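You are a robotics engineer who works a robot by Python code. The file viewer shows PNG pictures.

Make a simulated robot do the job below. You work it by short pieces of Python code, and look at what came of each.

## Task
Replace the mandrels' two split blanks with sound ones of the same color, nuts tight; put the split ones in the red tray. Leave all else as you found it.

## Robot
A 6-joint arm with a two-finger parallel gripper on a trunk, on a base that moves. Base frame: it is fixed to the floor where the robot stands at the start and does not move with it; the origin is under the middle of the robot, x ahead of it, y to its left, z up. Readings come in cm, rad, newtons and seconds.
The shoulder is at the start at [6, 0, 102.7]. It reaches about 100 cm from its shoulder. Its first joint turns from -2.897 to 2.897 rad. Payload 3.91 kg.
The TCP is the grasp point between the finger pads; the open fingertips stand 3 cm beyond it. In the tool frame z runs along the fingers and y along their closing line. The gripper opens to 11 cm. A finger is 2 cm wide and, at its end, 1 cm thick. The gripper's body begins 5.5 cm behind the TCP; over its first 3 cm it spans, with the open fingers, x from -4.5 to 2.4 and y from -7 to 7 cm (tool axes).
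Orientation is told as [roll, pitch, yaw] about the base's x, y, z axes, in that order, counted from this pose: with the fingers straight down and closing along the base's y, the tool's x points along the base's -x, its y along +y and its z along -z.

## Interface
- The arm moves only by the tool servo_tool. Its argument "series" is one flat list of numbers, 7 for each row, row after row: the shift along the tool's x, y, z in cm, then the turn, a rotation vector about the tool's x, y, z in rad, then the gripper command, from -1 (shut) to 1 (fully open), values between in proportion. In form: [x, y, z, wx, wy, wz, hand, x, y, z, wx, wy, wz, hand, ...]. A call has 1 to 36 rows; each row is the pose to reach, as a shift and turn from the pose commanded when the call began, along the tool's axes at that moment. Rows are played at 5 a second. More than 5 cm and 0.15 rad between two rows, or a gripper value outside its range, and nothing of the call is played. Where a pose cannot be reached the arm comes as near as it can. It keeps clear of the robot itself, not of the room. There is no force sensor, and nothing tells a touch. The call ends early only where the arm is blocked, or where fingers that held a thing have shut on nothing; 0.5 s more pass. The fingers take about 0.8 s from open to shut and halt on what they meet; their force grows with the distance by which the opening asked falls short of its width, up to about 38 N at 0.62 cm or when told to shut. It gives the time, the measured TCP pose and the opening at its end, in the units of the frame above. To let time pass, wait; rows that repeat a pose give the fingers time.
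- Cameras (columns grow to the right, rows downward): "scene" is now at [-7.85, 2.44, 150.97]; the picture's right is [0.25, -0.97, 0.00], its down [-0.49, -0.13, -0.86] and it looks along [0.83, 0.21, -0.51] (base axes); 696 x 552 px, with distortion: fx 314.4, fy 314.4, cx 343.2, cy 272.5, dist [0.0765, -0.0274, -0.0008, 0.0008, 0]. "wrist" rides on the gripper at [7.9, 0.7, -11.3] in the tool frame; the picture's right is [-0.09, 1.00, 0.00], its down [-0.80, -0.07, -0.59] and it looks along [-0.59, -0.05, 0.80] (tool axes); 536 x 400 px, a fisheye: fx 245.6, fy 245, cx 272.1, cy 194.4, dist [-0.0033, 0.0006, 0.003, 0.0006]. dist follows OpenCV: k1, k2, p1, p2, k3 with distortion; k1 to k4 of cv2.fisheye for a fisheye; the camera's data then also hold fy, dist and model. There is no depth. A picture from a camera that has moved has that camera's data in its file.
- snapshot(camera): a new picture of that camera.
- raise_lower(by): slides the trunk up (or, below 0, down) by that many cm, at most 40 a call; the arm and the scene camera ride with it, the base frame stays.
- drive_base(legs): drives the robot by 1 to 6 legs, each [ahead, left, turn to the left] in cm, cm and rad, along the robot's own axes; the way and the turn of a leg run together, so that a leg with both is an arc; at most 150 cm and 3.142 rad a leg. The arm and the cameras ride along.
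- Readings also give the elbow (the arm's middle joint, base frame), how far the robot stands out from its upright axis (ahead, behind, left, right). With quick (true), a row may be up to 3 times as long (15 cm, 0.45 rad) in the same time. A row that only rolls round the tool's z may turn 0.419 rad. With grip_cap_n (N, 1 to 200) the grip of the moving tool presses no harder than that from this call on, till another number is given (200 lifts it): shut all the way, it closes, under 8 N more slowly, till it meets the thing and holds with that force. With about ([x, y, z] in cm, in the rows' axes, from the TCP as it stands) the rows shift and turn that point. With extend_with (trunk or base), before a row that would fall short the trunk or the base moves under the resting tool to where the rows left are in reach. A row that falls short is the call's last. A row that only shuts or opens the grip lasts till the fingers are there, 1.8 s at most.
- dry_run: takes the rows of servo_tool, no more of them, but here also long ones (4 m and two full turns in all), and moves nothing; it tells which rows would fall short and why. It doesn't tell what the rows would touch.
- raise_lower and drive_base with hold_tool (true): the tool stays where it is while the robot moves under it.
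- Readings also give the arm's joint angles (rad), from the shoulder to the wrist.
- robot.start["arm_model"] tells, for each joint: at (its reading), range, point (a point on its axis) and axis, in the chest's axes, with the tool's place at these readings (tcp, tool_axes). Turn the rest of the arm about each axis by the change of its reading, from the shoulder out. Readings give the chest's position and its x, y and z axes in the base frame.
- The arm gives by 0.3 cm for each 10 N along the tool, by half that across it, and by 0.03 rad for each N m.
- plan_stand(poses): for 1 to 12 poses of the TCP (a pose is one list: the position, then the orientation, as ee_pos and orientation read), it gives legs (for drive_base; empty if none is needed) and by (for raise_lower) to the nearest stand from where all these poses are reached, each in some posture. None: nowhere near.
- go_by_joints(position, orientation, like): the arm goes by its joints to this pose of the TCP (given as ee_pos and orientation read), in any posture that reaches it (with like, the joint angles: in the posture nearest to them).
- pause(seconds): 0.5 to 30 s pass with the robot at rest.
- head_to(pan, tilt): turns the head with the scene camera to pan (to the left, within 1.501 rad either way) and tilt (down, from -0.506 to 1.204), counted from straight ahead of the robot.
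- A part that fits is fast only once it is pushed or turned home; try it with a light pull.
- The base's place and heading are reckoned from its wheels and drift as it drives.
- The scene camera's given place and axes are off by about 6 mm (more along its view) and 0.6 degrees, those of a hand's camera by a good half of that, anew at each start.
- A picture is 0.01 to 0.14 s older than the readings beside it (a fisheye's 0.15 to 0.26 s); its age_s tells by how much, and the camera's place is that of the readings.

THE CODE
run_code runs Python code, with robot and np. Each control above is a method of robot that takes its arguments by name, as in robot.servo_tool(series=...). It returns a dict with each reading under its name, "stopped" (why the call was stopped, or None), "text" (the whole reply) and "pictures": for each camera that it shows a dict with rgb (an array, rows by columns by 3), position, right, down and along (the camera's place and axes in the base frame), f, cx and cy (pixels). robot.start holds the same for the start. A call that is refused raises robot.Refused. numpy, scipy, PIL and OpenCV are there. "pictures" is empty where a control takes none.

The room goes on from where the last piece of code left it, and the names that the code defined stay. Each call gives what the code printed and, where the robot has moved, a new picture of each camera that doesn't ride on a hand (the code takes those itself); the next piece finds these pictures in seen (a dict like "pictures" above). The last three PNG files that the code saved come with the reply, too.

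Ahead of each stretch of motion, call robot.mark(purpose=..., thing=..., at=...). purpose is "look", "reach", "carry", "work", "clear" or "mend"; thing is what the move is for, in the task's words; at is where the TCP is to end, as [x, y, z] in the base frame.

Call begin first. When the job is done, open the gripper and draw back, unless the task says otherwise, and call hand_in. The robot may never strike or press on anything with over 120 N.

Request:
begin()

```text
The code runs in /workdir/runs/start0.
t: 0.0
ee_pos: [5.69, 32.85, 121.53]
orientation: [0.0, -0.001, 0.0]
width: 10.97
joint angles: [-1.777, 0.024, 0.0, 1.511, 0.0, 1.606, 1.777]
elbow: [6.71, -3.86, 145.81]
trunk travel left (down, up): [-44.2, 9.8]
robot x, y, heading: [0.17, -0.08, -0.001]
stands out: [28.0, 28.0, 39.9, 28.0]
chest position: [-0.02, 0.1, 102.64]
chest axes: [[1.0, 0.0, 0.0006], [0.0, 1.0, -0.0006], [-0.0006, 0.0006, 1.0]]
head pan, tilt: [0.248, 0.534]
at 0 s; pictures: scene
```

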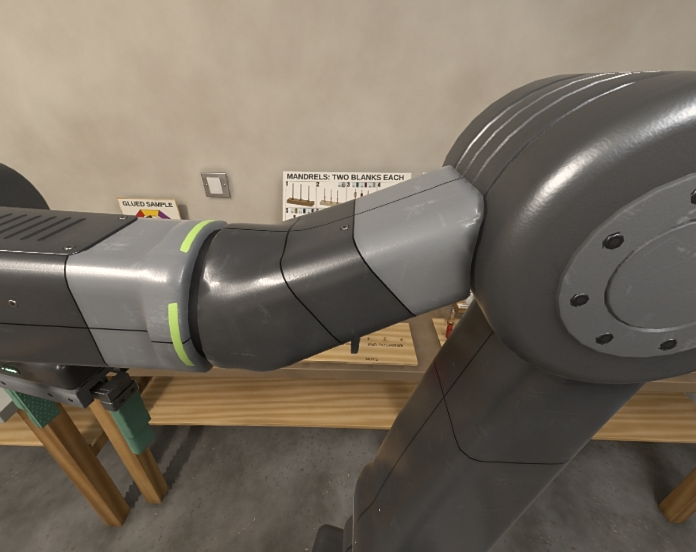

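```python
from PIL import Image
import json
print({k:v for k,v in robot.start.items() if k not in('pictures',)})
r=robot.snapshot(camera='wrist')
p=r['pictures']['wrist']
print({k:v for k,v in p.items() if k!='rgb'})
Image.fromarray(p['rgb']).save('w0.png')
p=robot.start['pictures']['scene']
print({k:v for k,v in p.items() if k!='rgb'})
Image.fromarray(p['rgb']).crop((100,130,480,430)).resize((1140,900),Image.LANCZOS).save('s0.png')
```

```text
{'stopped': None, 'text': 't: 0.0\nee_pos: [5.69, 32.85, 121.53]\norientation: [0.0, -0.001, 0.0]\nwidth: 10.97\njoint angles: [-1.777, 0.024, 0.0, 1.511, 0.0, 1.606, 1.777]\nelbow: [6.71, -3.86, 145.81]\ntrunk travel left (down, up): [-44.2, 9.8]\nrobot x, y, heading: [0.17, -0.08, -0.001]\nstands out: [28.0, 28.0, 39.9, 28.0]\nchest position: [-0.02, 0.1, 102.64]\nchest axes: [[1.0, 0.0, 0.0006], [0.0, 1.0, -0.0006], [-0.0006, 0.0006, 1.0]]\nhead pan, tilt: [0.248, 0.534]', 't': 0.0, 'ee_pos': [5.69, 32.85, 121.53], 'orientation': [0.0, -0.001, 0.0], 'width': 10.97, 'joint angles': [-1.777, 0.024, 0.0, 1.511, 0.0, 1.606, 1.777], 'elbow': [6.71, -3.86, 145.81], 'trunk travel left (down, up)': [-44.2, 9.8], 'robot x, y, heading': [0.17, -0.08, -0.001], 'stands out': [28.0, 28.0, 39.9, 28.0], 'chest position': [-0.02, 0.1, 102.64], 'chest axes': [[1.0, 0.0, 0.0006], [0.0, 1.0, -0.0006], [-0.0006, 0.0006, 1.0]], 'head pan, tilt': [0.248, 0.534], 'arm_model': {'at': [-1.77605, 0.02391, 0.0, 1.51163, 0.0, 1.60605, 1.77605], 'range': [[-2.86234, 2.86234], [-1.46608, 2.05949], [0.0, 0.0], [0.03491, 2.6529], [-2.86234, 2.86234], [-2.00713, 2.00713], [-3.00197, 3.00197]], 'point': [[6.05, -0.05, -17.99], [6.06, -0.07, 0.01], [6.0, 0.23, 12.9], [6.89, -3.98, 43.11], [4.51, 7.47, 38.53], [5.89, 32.74, 39.41], [5.89, 32.75, 32.41]], 'axis':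 [[-0.0006, 0.0006, -1.0], [-0.979, -0.2038, 0.0004], [0.0, 0.0, 0.0], [-0.979, -0.2038, 0.0004], [-0.2036, 0.9784, 0.036], [-0.979, -0.2038, 0.0004], [-0.0005, 0.0006, -1.0]], 'slides': [False, False, False, False, False, False, False], 'tcp': [5.88, 32.76, 18.91], 'tool_axes': [[-1.0, 0.0, 0.0005], [0.0, 1.0, 0.0006], [-0.0005, 0.0006, -1.0]]}}
{'position': array([ -2.36,  33.51, 132.82]), 'right': array([ 8.980e-02,  9.959e-01, -6.000e-04]), 'down': array([ 0.8001, -0.0718,  0.5955]), 'along': array([ 0.593 , -0.054 , -0.8033]), 'f': 245.6, 'cx': 272.1, 'cy': 194.4, 'fy': 245.0, 'dist': array([-0.0033,  0.0006,  0.003 ,  0.0006]), 'model': 'fisheye', 'age_s': 0.252}
{'position': array([ -7.85,   2.44, 150.97]), 'right': array([ 2.455e-01, -9.694e-01,  8.000e-04]), 'down': array([-0.4934, -0.1256, -0.8607]), 'along': array([ 0.8344,  0.2109, -0.5091]), 'f': 314.4, 'cx': 343.2, 'cy': 272.5, 'fy': 314.4, 'dist': array([ 0.0765, -0.0274, -0.0008,  0.0008,  0.    ]), 'model': 'radial', 'age_s': 0.045}
at 0 s; pictures: w0.png, s0.png
```

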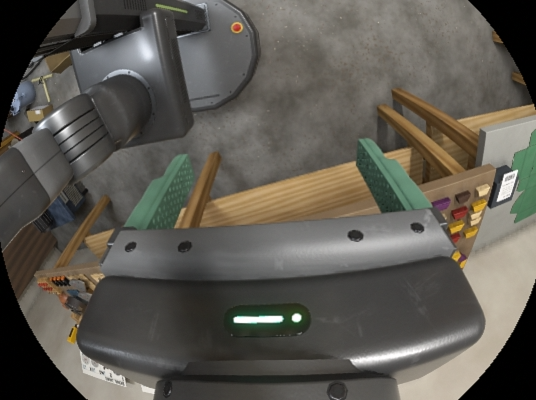

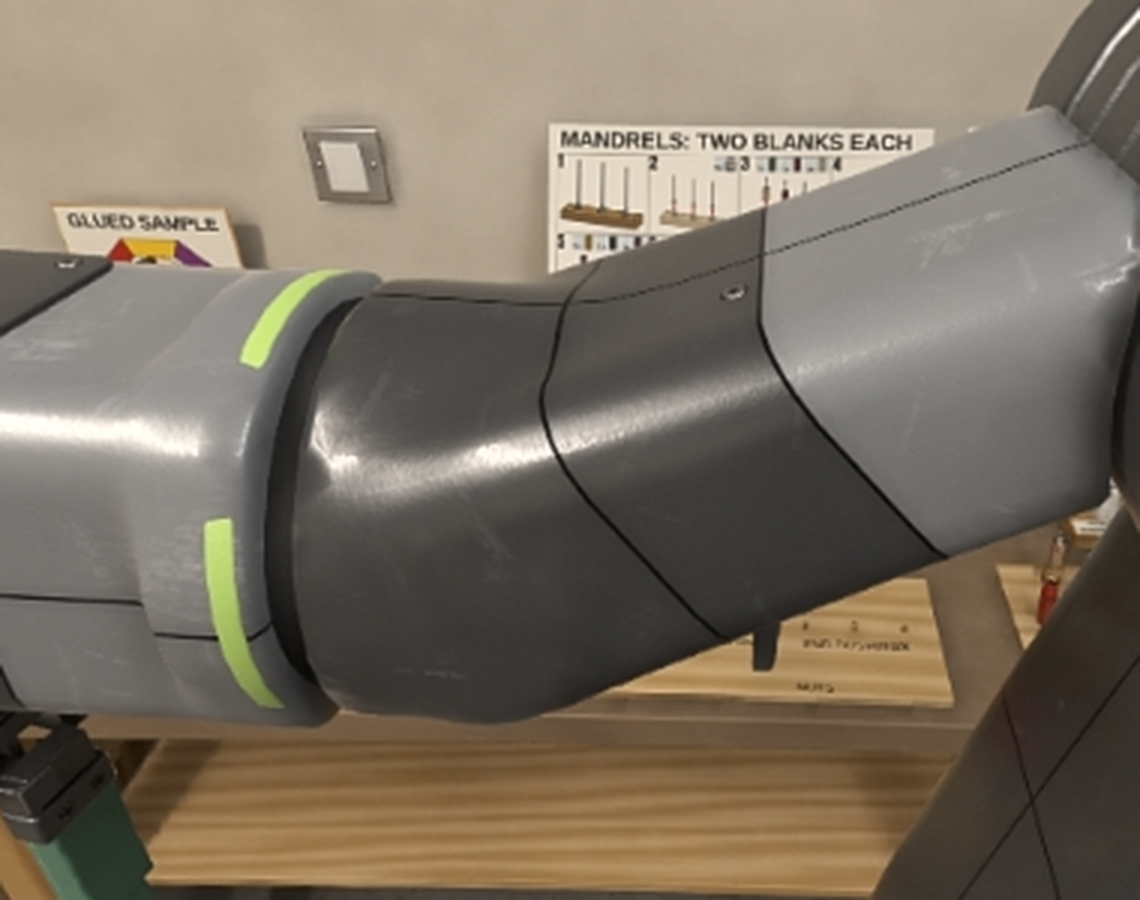

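```python
import cv2
from scipy.spatial.transform import Rotation as Rot
from scipy.optimize import least_squares
np.set_printoptions(precision=3,suppress=True,linewidth=150)
def camR(p): return np.array([p['right'],p['down'],p['along']]).T
def K(p): return np.array([[p['f'],0,p['cx']],[0,p.get('fy',p['f']),p['cy']],[0,0,1.]])
def ray(p,u,v):
    pt=np.array([[[u,v]]],float)
    if p.get('model')=='fisheye':
        x=(u-p['cx'])/p['f'];y=(v-p['cy'])/p['fy'];td=np.hypot(x,y);k=p['dist'];t=td
        for _ in range(20): t=td/(1+k[0]*t**2+k[1]*t**4+k[2]*t**6+k[3]*t**8)
        d=np.array([np.sin(t)*x/max(td,1e-9),np.sin(t)*y/max(td,1e-9),np.cos(t)])
    else:
        n=cv2.undistortPointsIter(pt,K(p),np.array(p['dist']),None,None,(3,50,1e-9))[0,0]
        d=np.array([n[0],n[1],1.])
    d=camR(p)@d
    return d/np.linalg.norm(d)
def onz(p,u,v,z):
    d=ray(p,u,v);o=np.array(p['position'],float);return o+d*(z-o[2])/d[2]
def proj(p,X):
    X=np.atleast_2d(np.array(X,float));c=(X-p['position'])@camR(p)
    if p.get('model')=='fisheye':
        r=np.hypot(c[:,0],c[:,1]);t=np.arctan2(r,c[:,2]);k=p['dist']
        td=t*(1+k[0]*t**2+k[1]*t**4+k[2]*t**6+k[3]*t**8)
        o=np.c_[p['f']*td*c[:,0]/np.maximum(r,1e-9)+p['cx'],p['fy']*td*c[:,1]/np.maximum(r,1e-9)+p['cy']]
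    else:
        o=cv2.projectPoints(c,np.zeros(3),np.zeros(3),K(p),np.array(p['dist']))[0][:,0]
    return o if len(o)>1 else o[0]
def tri(obs):
    A=np.zeros((3,3));b=np.zeros(3)
    for p,u,v in obs:
        d=ray(p,u,v);M=np.eye(3)-np.outer(d,d);A+=M;b+=M@p['position']
    X=np.linalg.solve(A,b)
    return X,[np.round(proj(p,X)-[u,v],1) for p,u,v in obs]
R0=np.diag([-1.,1,-1])
def o2R(o): return Rot.from_euler('xyz',o).as_matrix()@R0
def R2o(R): return Rot.from_matrix(R@R0.T).as_euler('xyz')
def crop(p,box,s,name,grid=None):
    from PIL import ImageDraw
    im=Image.fromarray(p['rgb']).crop(box).resize((int((box[2]-box[0])*s),int((box[3]-box[1])*s)),Image.BICUBIC)
    if grid:
        d=ImageDraw.Draw(im)
        for u in range((box[0]//grid+1)*grid,box[2],grid):
            x=(u-box[0]+.5)*s; d.line([(x,0),(x,8)],fill=(0,255,255)); d.text((x-8,10),str(u),fill=(0,255,255))
            for v in range((box[1]//grid+1)*grid,box[3],grid):
                y=(v-box[1]+.5)*s; d.point([(x,y),(x+1,y),(x,y+1),(x-1,y),(x,y-1)],fill=(0,255,255))
        for v in range((box[1]//grid+1)*grid,box[3],grid):
            y=(v-box[1]+.5)*s; d.line([(0,y),(8,y)],fill=(0,255,255)); d.text((10,y-5),str(v),fill=(0,255,255))
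    if name: im.save(name)
    return im
AM=robot.start['arm_model']
def fk(q):
    T=np.eye(4);pts=[]
    for i in range(7):
        a=np.array(AM['axis'][i]);P=np.array(AM['point'][i])
        pts.append((T@np.r_[P,1])[:3])
        if np.linalg.norm(a)>0:
            R=Rot.from_rotvec(a/np.linalg.norm(a)*(q[i]-AM['at'][i])).as_matrix()
            M=np.eye(4);M[:3,:3]=R;M[:3,3]=P-R@P;T=T@M
    return (T@np.r_[AM['tcp'],1])[:3],T[:3,:3]@np.array(AM['tool_axes']).T,np.array(pts)
s0=robot.start['pictures']['scene'];w0=r['pictures']['wrist']
for uv in [(115,525),(155,502),(675,520)]: print(onz(s0,*uv,0))
for uv in [(380,107),(394,92),(217,155),(108,197)]: print(onz(w0,*uv,0))
for z in (70,80,90):
  print(z,[onz(s0,*uv,z) for uv in [(140,368),(300,368),(420,370)]],[onz(w0,*uv,z) for uv in [(492,166),(430,185),(482,128),(40,272)]])
```

```text
[ 29.023 103.958   0.   ]
[39.279 94.714  0.   ]
[  85.229 -109.341    0.   ]
[37.983 92.948  0.   ]
[ 28.42  101.401   0.   ]
[62.505 -6.491  0.   ]
[  86.492 -107.12     0.   ]
70 [array([48.776, 85.424, 70.   ]), array([60.825, 34.596, 70.   ]), array([69.897, -4.03 , 70.   ])] [array([ 37.775, 117.905,  70.   ]), array([44.887, 86.215, 70.   ]), array([ 21.885, 104.424,  70.   ]), array([ 102.761, -156.861,   70.   ])]
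80 [array([41.782, 75.175, 80.   ]), array([52.343, 30.625, 80.   ]), array([60.295, -3.231, 80.   ])] [array([ 31.386, 104.47 ,  80.   ]), array([37.366, 77.826, 80.   ]), array([18.025, 93.136, 80.   ]), array([  86.027, -126.557,   80.   ])]
90 [array([34.789, 64.927, 90.   ]), array([43.862, 26.654, 90.   ]), array([50.693, -2.432, 90.   ])] [array([24.997, 91.036, 90.   ]), array([29.845, 69.436, 90.   ]), array([14.166, 81.847, 90.   ]), array([ 69.293, -96.253,  90.   ])]
at 0 s; pictures: none, as the robot has not moved
```

```python
S={'r':robot.start,'P':np.array(robot.start['ee_pos']),'R':o2R(robot.start['orientation']),'g':1.0}
def show(r):
    print('t',r['t'],'pos',r['ee_pos'],'ori',r['orientation'],'w',r['width'],'q',r['joint angles'],'stopped',r['stopped'])
def sync(r):
    S['r']=r;S['P']=np.array(r['ee_pos']);S['R']=o2R(r['orientation'])
def g_of(w): return float(np.clip(w/11*2-1,-1,1))
def rows_of(poses):
    out=[]
    for P,R,g in poses:
        out+=list(S['R'].T@(P-S['P']))+list(Rot.from_matrix(S['R'].T@R).as_rotvec())+[g]
    return [float(x) for x in out]
def seg(P0,Ra,g0,P1,Rb,g1,step=4.5,ang=0.135):
    rv=Rot.from_matrix(Ra.T@Rb).as_rotvec()
    n=int(max(1,np.ceil(np.linalg.norm(P1-P0)/step-1e-6),np.ceil(np.linalg.norm(rv)/ang-1e-6)))
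    return [(P0+(P1-P0)*i/n,Ra@Rot.from_rotvec(rv*i/n).as_matrix(),g0+(g1-g0)*i/n) for i in range(1,n+1)]
def plan(wps):
    P,R,g=S['P'],S['R'],S['g'];poses=[]
    for w in wps:
        P1=np.array(w.get('p',P),float);R1=w.get('R',R);g1=w.get('g',g)
        poses+=seg(P,R,g,P1,R1,g1,w.get('step',4.5),w.get('ang',0.135));P,R,g=P1,R1,g1
    return poses
def play(poses,quiet=False,**kw):
    for i in range(0,len(poses),36):
        ch=poses[i:i+36]
        r=robot.servo_tool(series=rows_of(ch),**kw)
        S['r']=r;S['P'],S['R'],S['g']=ch[-1]
        if r['stopped']:
            print('STOPPED',r['text']);sync(r);break
    if not quiet: show(r)
    return r
def go(*wps,**kw): return play(plan(wps),**kw)
def snap(c='wrist'): return robot.snapshot(camera=c)['pictures'][c]
robot.mark(purpose='look',thing='mandrels',at=[12,62,108])
r=go(dict(p=[12,62,108]))
print(r['text']);print(r['pictures'].keys())
```

```text
t 2.7 pos [12.16, 62.12, 108.14] ori [-0.002, -0.003, 0.0] w 10.97 q [-1.576, 0.773, 0.0, 0.89, 0.0, 1.478, 1.576] stopped None
t: 2.7
ee_pos: [12.16, 62.12, 108.14]
orientation: [-0.002, -0.003, 0.0]
width: 10.97
joint angles: [-1.576, 0.773, 0.0, 0.89, 0.0, 1.478, 1.576]
elbow: [5.84, 26.32, 137.18]
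joints allow a turn about the tool's z of: [1.396, -4.538]
trunk travel left (down, up): [-44.2, 9.8]
robot x, y, heading: [0.17, -0.08, -0.001]
stands out: [28.0, 28.0, 69.1, 28.0]
chest position: [-0.03, 0.21, 102.76]
chest axes: [[1.0, 0.0, 0.0004], [0.0, 1.0, -0.0021], [-0.0004, 0.0021, 1.0]]
head pan, tilt: [0.248, 0.534]
dict_keys([])
at 3 s; pictures: scene
```

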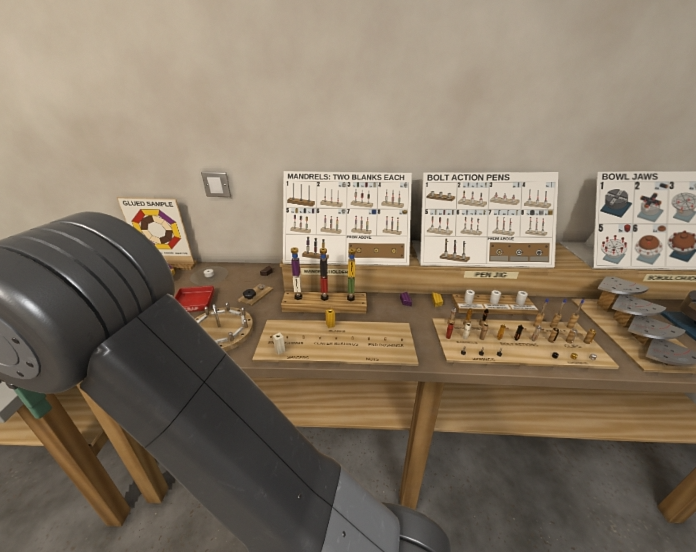

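```python
s1=seen['scene']
crop(s1,(240,230,460,380),5,'a.png',20)
crop(s1,(275,165,420,270),8,'b.png')
crop(s1,(160,240,300,360),7,'c.png',20)
```

```text
at 3 s; pictures: a.png, b.png, c.png
```

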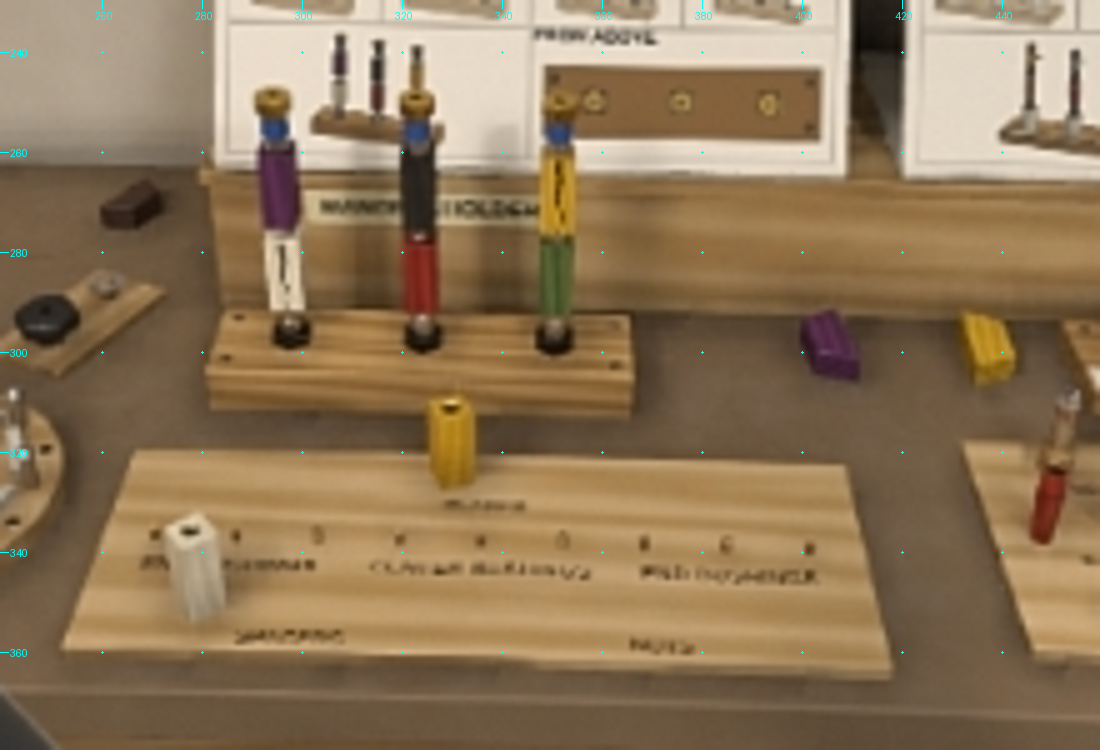

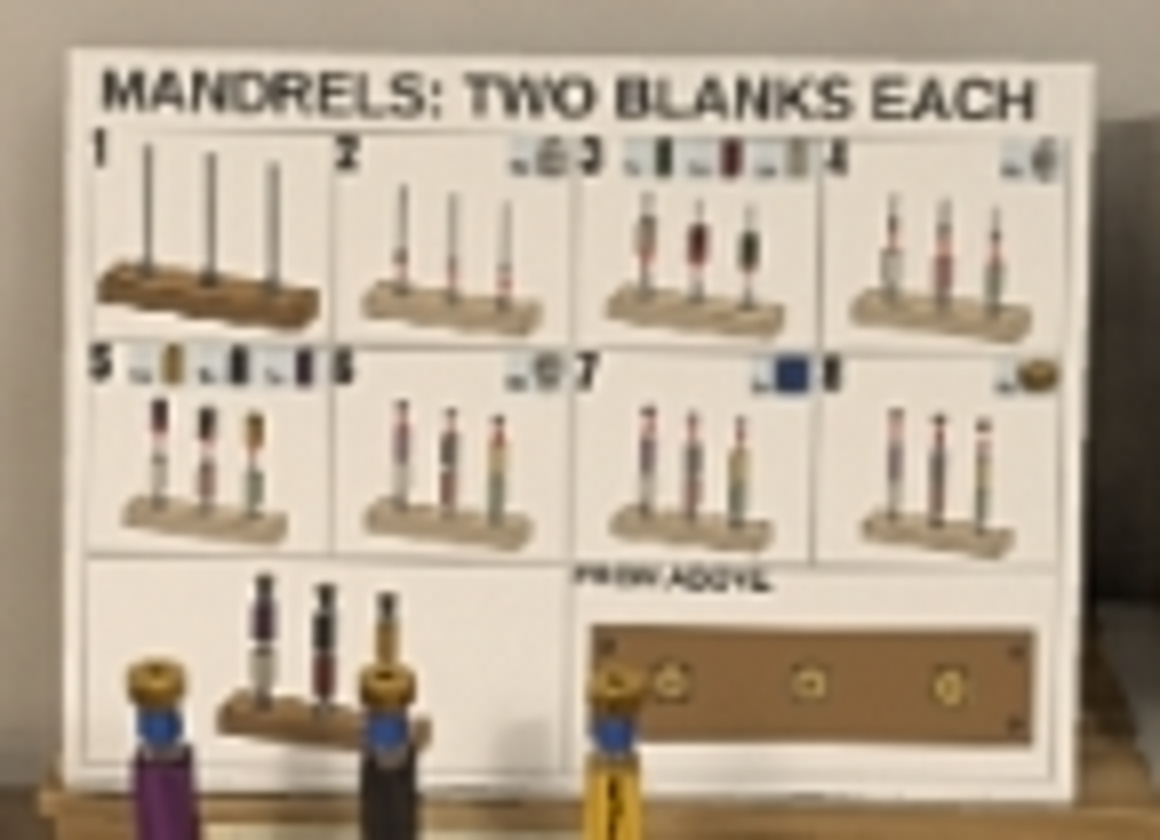

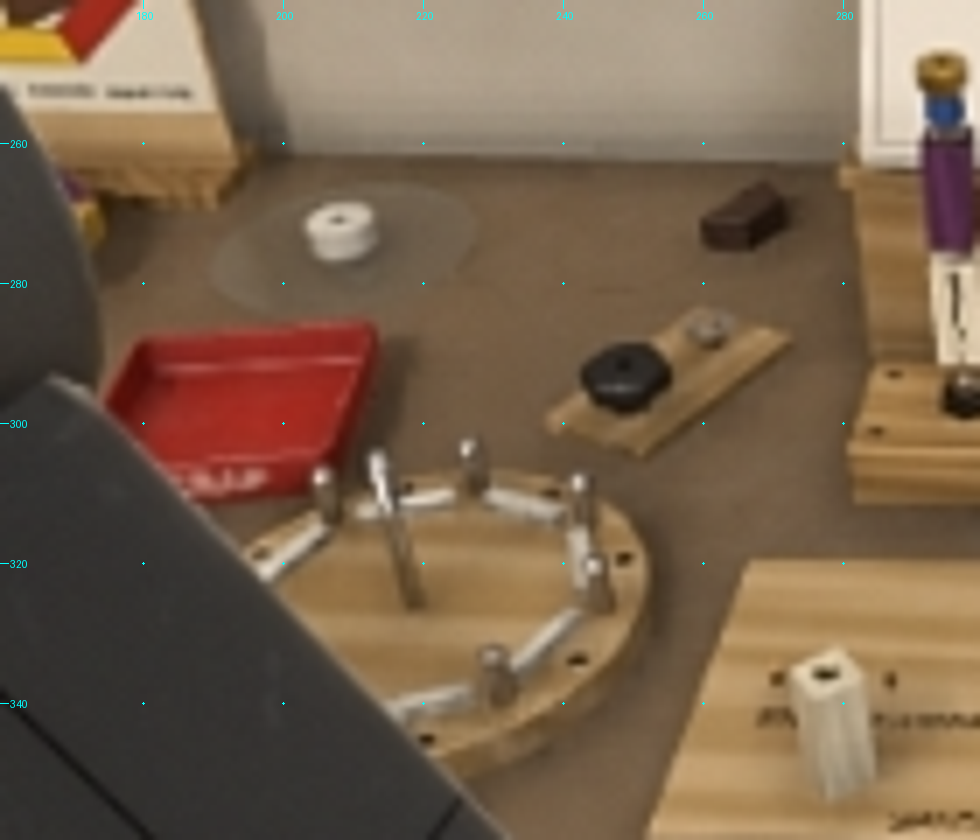

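```python
w1=snap()
crop(w1,(0,0,536,400),2,'a.png',40)
crop(s1,(360,340,480,520),5,'b.png',20)
crop(w0,(376,70,536,280),5,'c.png',20)
print(onz(s1,400,505,0),onz(s1,417,507,0))
```

```text
[62.399 -4.035  0.   ] [ 63.489 -10.837   0.   ]
at 3 s; pictures: a.png, b.png, c.png
```

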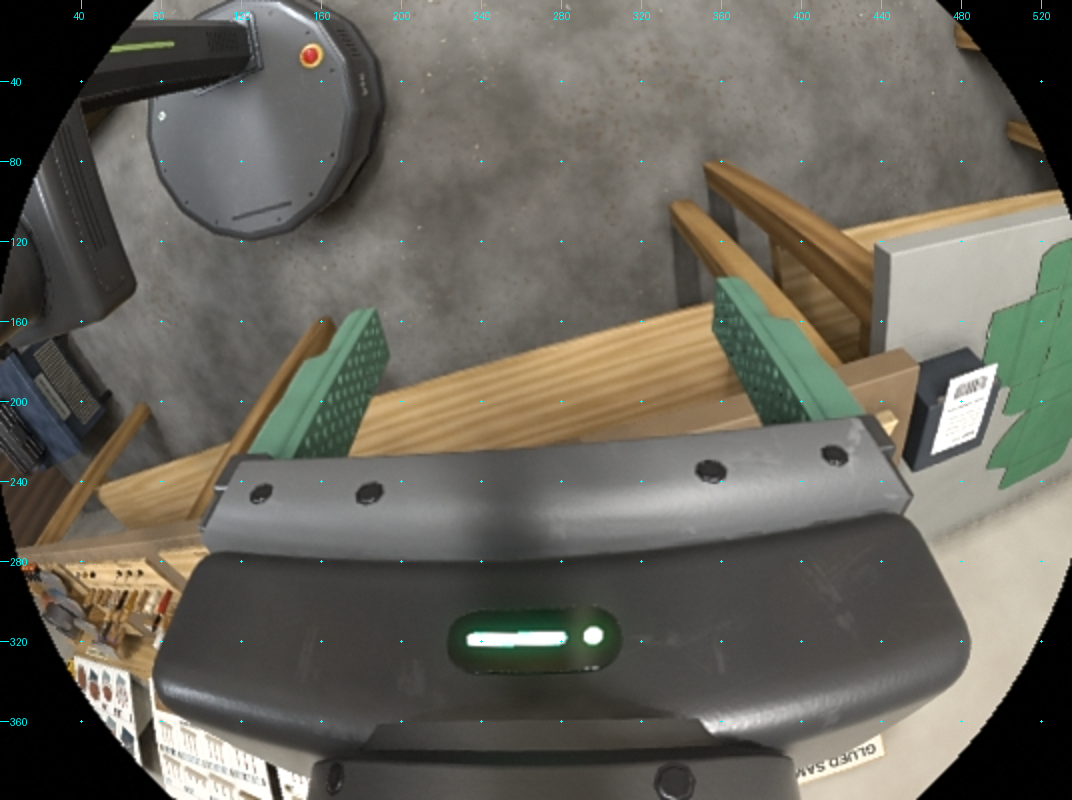

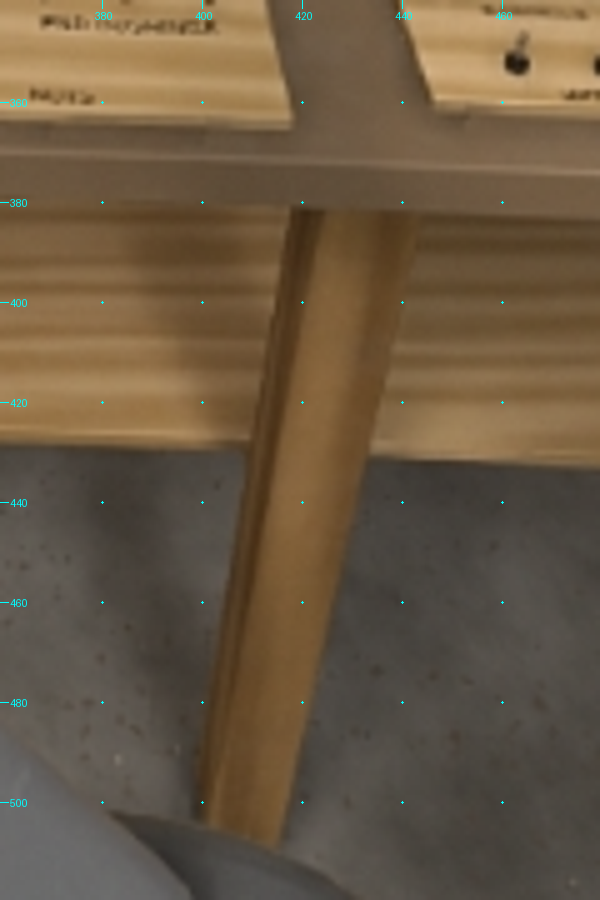

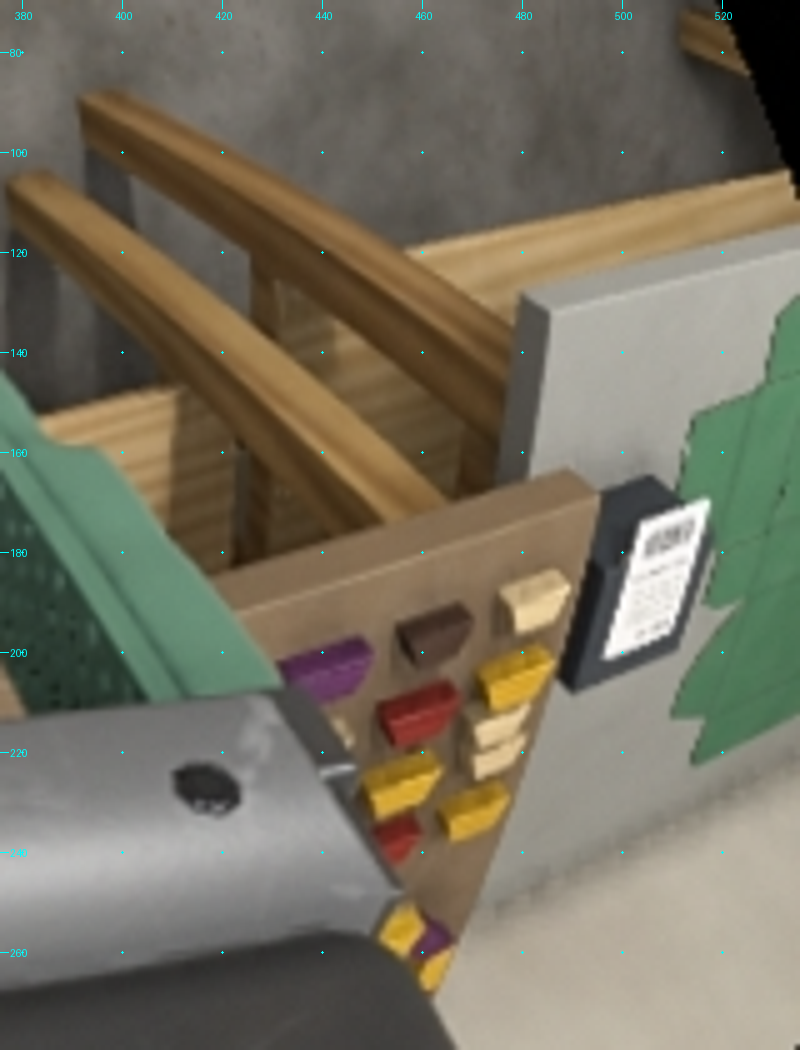

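```python
print(tri([(w0,495,168),(w1,458.5,182)]))
print(tri([(w0,485.5,131.5),(w1,444.5,126)]))
for z in (76,80,84):
  print(z,'edge',onz(s1,250,367.5,z),onz(s1,470,374.5,z),onz(s1,690,380,z))
  print(' mand',[onz(s1,*uv,z+3) for uv in [(297.5,297),(324,297.5),(350,298)]])
  print(' board',[onz(s1,*uv,z+.5) for uv in [(252,359),(417.5,363),(408.5,322.5),(266,319.5)]])
  print(' tray',onz(s1,192,299,z),'wall',onz(s1,240,262,z))
```

```text
(array([27.232, 95.932, 87.882]), [array([0.1, 0.4]), array([-0.2, -0.7])])
(array([19.223, 95.448, 79.842]), [array([-0. ,  0.3]), array([-0. , -0.4])])
76 edge [52.258 47.263 76.   ] [ 66.302 -17.84   76.   ] [ 80.794 -77.832  76.   ]
 mand [array([87.049, 45.212, 79.   ]), array([89.312, 34.944, 79.   ]), array([91.536, 24.897, 79.   ])]
 board [array([55.131, 48.076, 76.5  ]), array([66.321, -2.547, 76.5  ]), array([85.312,  1.489, 76.5  ]), array([73.994, 52.632, 76.5  ])]
 tray [79.361 87.527 76.   ] wall [112.103  85.188  76.   ]
80 edge [49.052 44.883 80.   ] [ 62.347 -16.746  80.   ] [ 76.065 -73.537  80.   ]
 mand [array([81.776, 42.847, 83.   ]), array([83.913, 33.15 , 83.   ]), array([86.014, 23.661, 83.   ])]
 board [array([51.749, 45.637, 80.5  ]), array([62.338, -2.268, 80.5  ]), array([80.309,  1.552, 80.5  ]), array([69.599, 49.948, 80.5  ])]
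 tray [74.709 82.999 80.   ] wall [105.704  80.784  80.   ]
84 edge [45.846 42.504 84.   ] [ 58.392 -15.652  84.   ] [ 71.337 -69.243  84.   ]
 mand [array([76.503, 40.482, 87.   ]), array([78.514, 31.356, 87.   ]), array([80.491, 22.425, 87.   ])]
 board [array([48.367, 43.197, 84.5  ]), array([58.355, -1.988, 84.5  ]), array([75.307,  1.615, 84.5  ]), array([65.204, 47.264, 84.5  ])]
 tray [70.057 78.471 84.   ] wall [99.305 76.381 84.   ]
at 3 s; pictures: none, as the robot has not moved
```

```python
print(tri([(w0,193,127),(w1,67,143)]),tri([(w0,184,137),(w1,55,155)]))
th=0.235
n_=np.array([np.cos(th),np.sin(th),0]);t_=np.array([-np.sin(th),np.cos(th),0])
def nt(X): return np.array([X@n_,X@t_,X[2]])
for z in (88,90,92):
  print(z,'edge',nt(onz(s1,250,367.5,z)),nt(onz(s1,470,374.5,z)),nt(onz(w1,458.5,182,z)),nt(onz(w0,495,168,z)),nt(onz(w0,425,191,z)))
  print(' mand',[nt(onz(s1,*uv,z+3)) for uv in [(297.5,297),(324,297.5),(350,298)]], 'tray',nt(onz(s1,192,299,z)),'riser',nt(onz(s1,390,293,z)))
  X=onz(s1,324,297.5,z+3);d=ray(s1,322.5,248.5);print(' top',s1['position']+d*((X-s1['position'])@n_)/(d@n_))
```

```text
(array([15.929, 12.327, 77.39 ]), [array([-0.1, -1.1]), array([0.1, 1.1])]) (array([16.702, 11.08 , 81.51 ]), [array([-0.1, -1.1]), array([0.1, 1.1])])
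88 edge [50.811 29.093 88.   ] [ 49.551 -26.833  88.   ] [48.899 86.938 88.   ] [48.515 86.695 88.   ] [48.57  60.398 88.   ]
 mand [array([78.147, 20.484, 91.   ]), array([77.989, 11.725, 91.   ]), array([77.841,  3.151, 91.   ])] tray [80.824 56.682 88.   ] riser [ 85.39  -11.068  88.   ]
 top [ 73.132  29.493 108.968]
90 edge [48.975 28.309 90.   ] [ 47.755 -25.841  90.   ] [46.966 85.216 90.   ] [46.596 84.305 90.   ] [46.648 59.182 90.   ]
 mand [array([75.307, 19.948, 93.   ]), array([75.155, 11.481, 93.   ]), array([75.012,  3.193, 93.   ])] tray [78.035 55.021 90.   ] riser [ 82.456 -10.577  90.   ]
 top [ 70.432  28.598 110.369]
92 edge [47.139 27.525 92.   ] [ 45.959 -24.849  92.   ] [45.033 83.493 92.   ] [44.677 81.915 92.   ] [44.727 57.966 92.   ]
 mand [array([72.468, 19.412, 95.   ]), array([72.32 , 11.237, 95.   ]), array([72.183,  3.235, 95.   ])] tray [75.246 53.361 92.   ] riser [ 79.521 -10.085  92.   ]
 top [ 67.732  27.703 111.769]
at 3 s; pictures: none, as the robot has not moved
```

```python
robot.mark(purpose='reach',thing='nut of the right mandrel',at=[59,14,124])
r=go(dict(p=[20.7,37,124],R=o2R([0,0,1.396]),g=g_of(6)))
D=(21*n_+14*t_)[:2];a=th-1.396
c,s=np.cos(-a/2),np.sin(-a/2);v=np.array([[c,-s],[s,c]])@D*(a/2)/np.sin(a/2)
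print(v,a)
r=robot.drive_base(legs=[[float(v[0]),float(v[1]),float(a)]]);print(r['text'])
r=robot.head_to(pan=1.2,tilt=0.8);sync(r);print(r['text'])
w2=snap();crop(w2,(0,0,536,400),2,'a.png',40)
```

```text
t 5.4 pos [20.8, 36.92, 124.02] ori [0.0, -0.001, 1.397] w 6.0 q [-1.351, 0.182, 0.0, 1.288, 0.0, 1.67, -0.045] stopped None
[ 4.448 26.341] -1.161
t: 8.7
ee_pos: [59.03, 15.08, 124.02]
orientation: [0.0, 0.0, 0.261]
width: 6.0
joint angles: [-1.351, 0.182, 0.0, 1.288, 0.0, 1.672, -0.042]
elbow: [22.29, 13.54, 145.99]
trunk travel left (down, up): [-44.2, 9.8]
robot x, y, heading: [16.65, 18.38, -1.132]
stands out: [28.0, 28.0, 42.3, 28.0]
chest position: [16.85, 18.3, 102.68]
chest axes: [[0.4249, -0.9052, 0.0003], [0.9052, 0.4249, -0.0007], [0.0005, 0.0006, 1.0]]
head pan, tilt: [0.248, 0.534]
t: 10.3
ee_pos: [59.09, 15.05, 124.04]
orientation: [0.0, 0.002, 0.261]
width: 6.0
joint angles: [-1.353, 0.183, 0.0, 1.286, 0.0, 1.672, -0.042]
elbow: [22.29, 13.54, 145.99]
trunk travel left (down, up): [-44.2, 9.8]
robot x, y, heading: [16.64, 18.38, -1.13]
stands out: [28.0, 28.0, 42.3, 28.0]
chest position: [16.86, 18.3, 102.68]
chest axes: [[0.4252, -0.9051, 0.0002], [0.9051, 0.4252, -0.001], [0.0008, 0.0006, 1.0]]
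head pan, tilt: [1.199, 0.799]
at 10 s; pictures: scene, a.png
```

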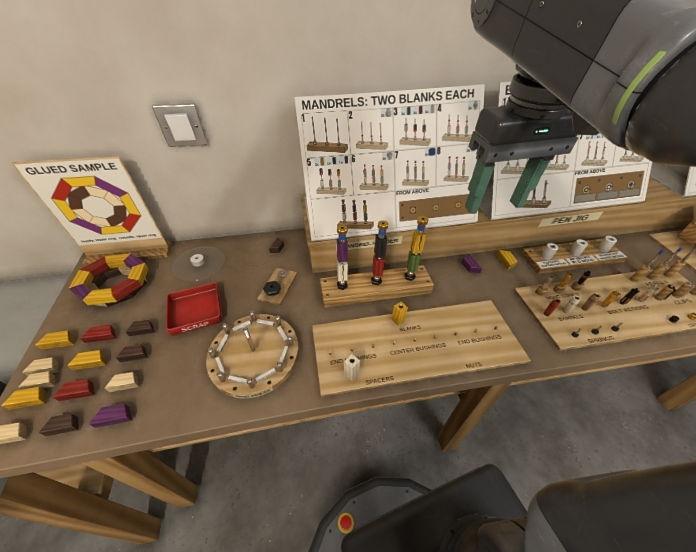

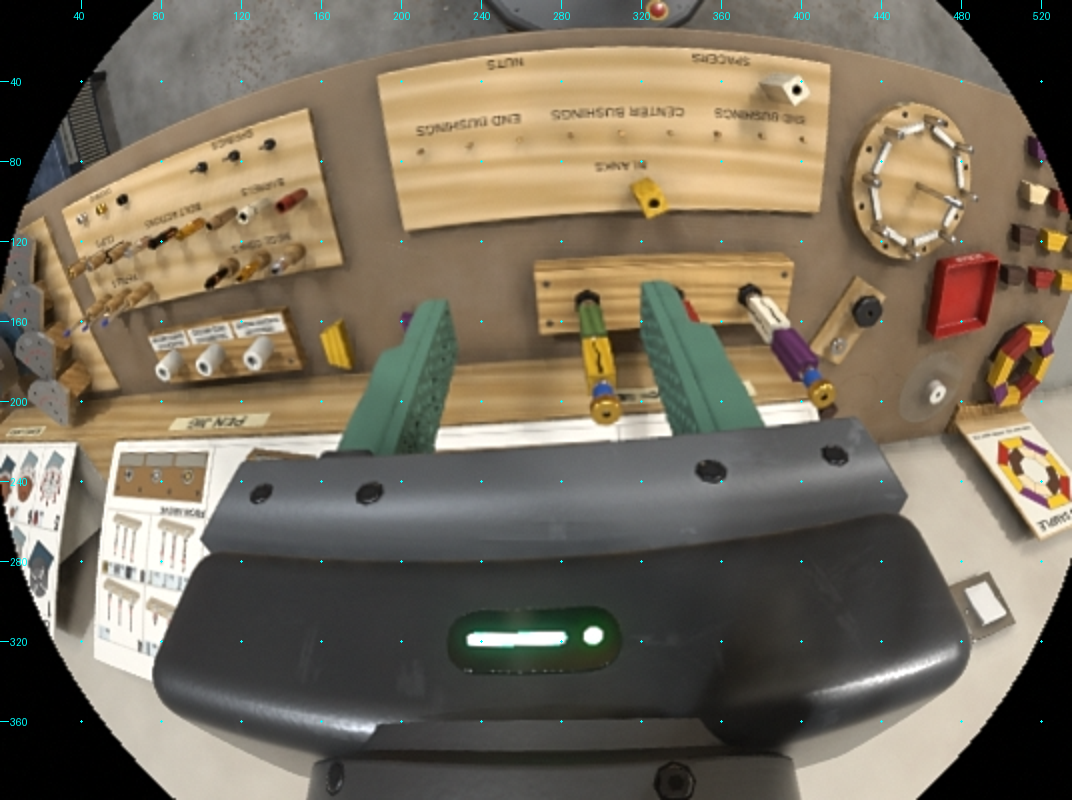

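```python
def avg(c='wrist',n=4):
    ps=[snap(c) for _ in range(n)]
    p=dict(ps[-1]);p['rgb']=np.clip(np.mean([q['rgb'].astype(float) for q in ps],0)+.5,0,255).astype(np.uint8)
    return p
s2=avg('scene');w2=avg()
print({k:v for k,v in s2.items() if k!='rgb'});print({k:v for k,v in w2.items() if k!='rgb'})
crop(s2,(310,205,445,335),8,'a.png',10)
crop(w2,(255,80,425,220),7,'b.png',10)
crop(s2,(290,80,490,250),6,'c.png',20)
```

```text
{'position': array([ 18.15,  34.21, 148.56]), 'right': array([ 0.068, -0.998,  0.001]), 'down': array([-0.716, -0.049, -0.696]), 'along': array([ 0.695,  0.047, -0.718]), 'f': 314.4, 'cx': 343.2, 'cy': 272.5, 'fy': 314.4, 'dist': array([ 0.076, -0.027, -0.001,  0.001,  0.   ]), 'model': 'radial', 'age_s': 0.035}
{'position': array([ 51.28,  13.6 , 135.33]), 'right': array([-0.174,  0.985, -0.002]), 'down': array([0.793, 0.141, 0.593]), 'along': array([ 0.584,  0.102, -0.805]), 'f': 245.6, 'cx': 272.1, 'cy': 194.4, 'fy': 245.0, 'dist': array([-0.003,  0.001,  0.003,  0.001]), 'model': 'fisheye', 'age_s': 0.243}
at 10 s; pictures: a.png, b.png, c.png
```

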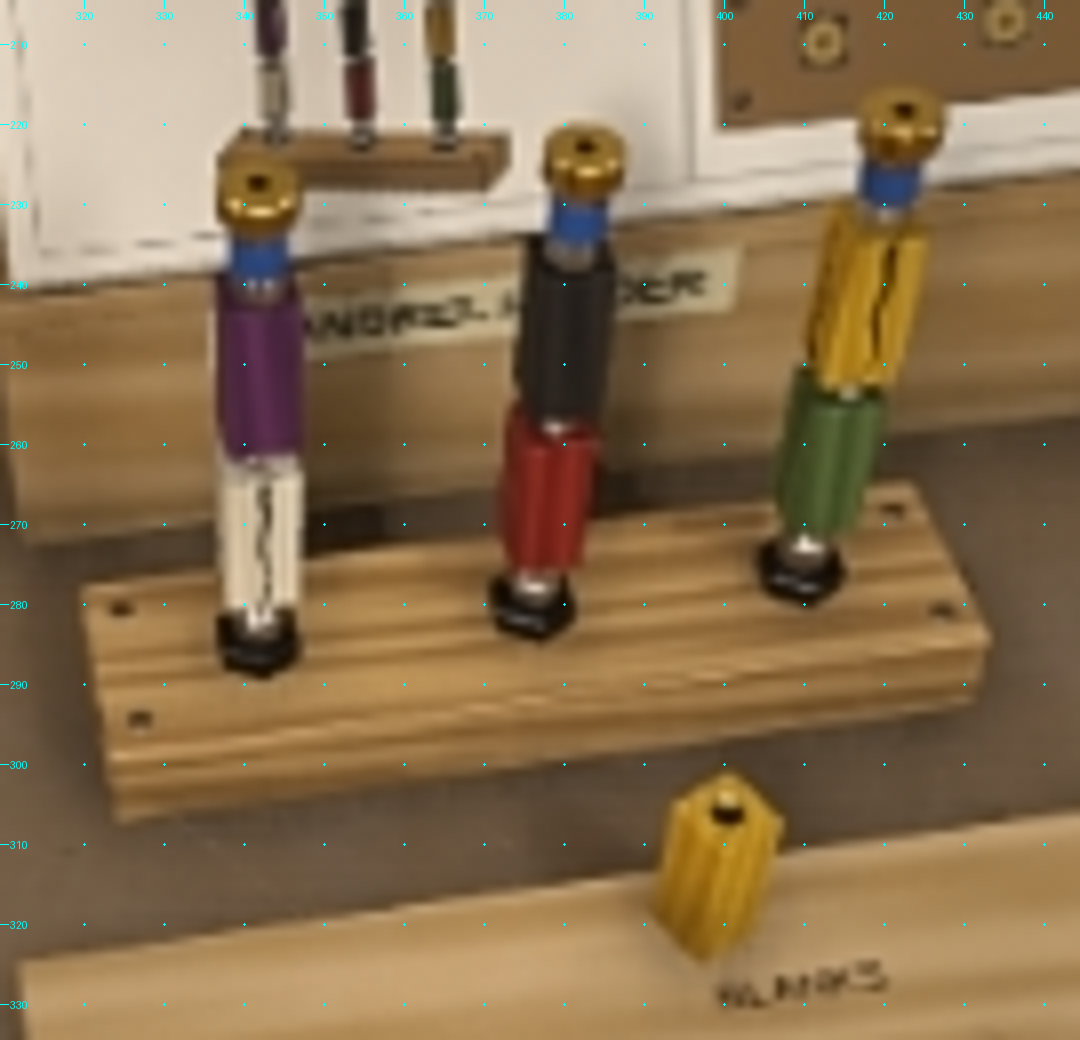

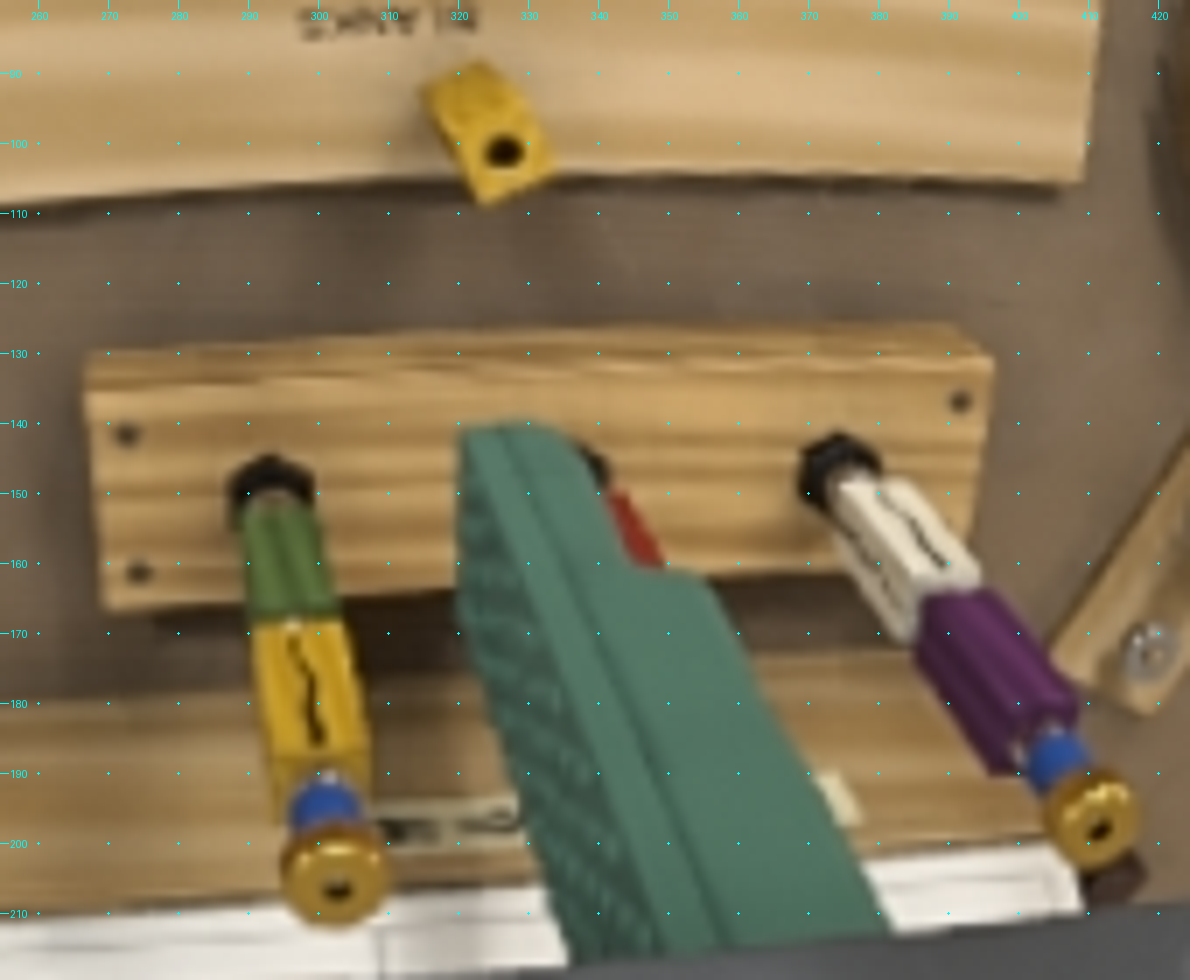

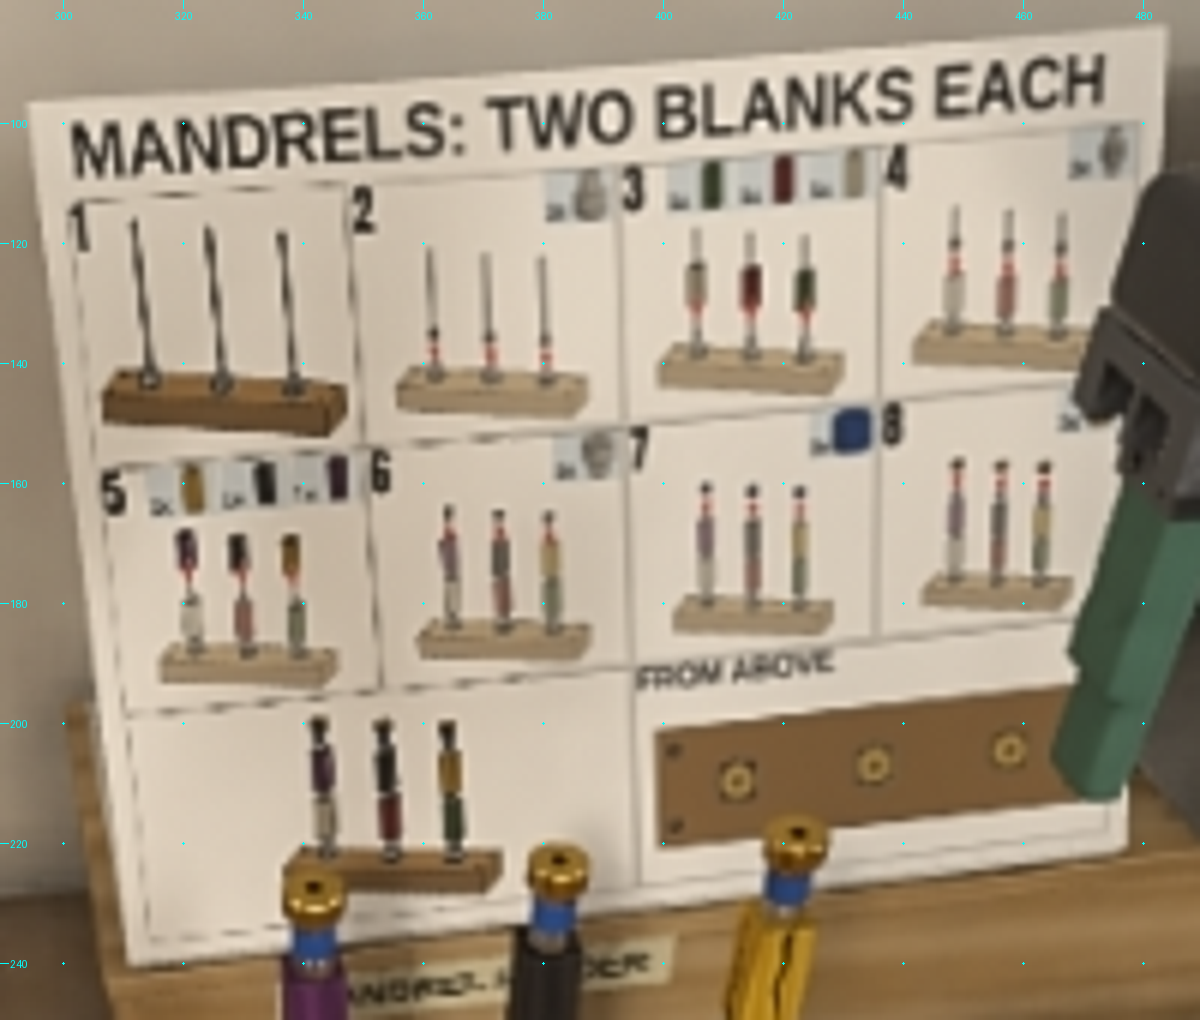

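```python
for nm,a,b in [('nutR',(422.5,218.4),(302.6,206.1)),('nutL',(341.75,227.4),(411.4,197.5)),('scFR',(427.1,280.6),(272.6,141.5)),('scBR',(421.1,268.1),(274.4,161.2)),('scFL',(327,294.25),(391.6,136.8)),('yel',(400.5,305.3),(326.6,101.1))]:
    print(nm,tri([(s2,*a),(w2,*b)]))
crop(s2,(305,290,535,405),5,'a.png',10)
crop(w2,(180,15,300,125),8,'b.png',10)
crop(w2,(300,15,420,125),8,'c.png',10)
```

```text
nutR (array([ 71.359,  21.488, 109.924]), [array([1.1, 1.8]), array([1.4, 2.8])])
nutL (array([ 67.288,  37.582, 109.833]), [array([1.1, 2.6]), array([1.4, 3.3])])
scFR (array([70.212, 17.293, 92.949]), [array([1.6, 1.4]), array([1.7, 2. ])])
scBR (array([74.314, 18.337, 92.996]), [array([1.3, 1.3]), array([1.4, 1.8])])
scFL (array([64.282, 40.679, 92.728]), [array([1.6, 2.2]), array([1.6, 2.6])])
yel (array([59.891, 24.527, 95.872]), [array([1.9, 1.7]), array([2. , 2.5])])
at 10 s; pictures: a.png, b.png, c.png
```

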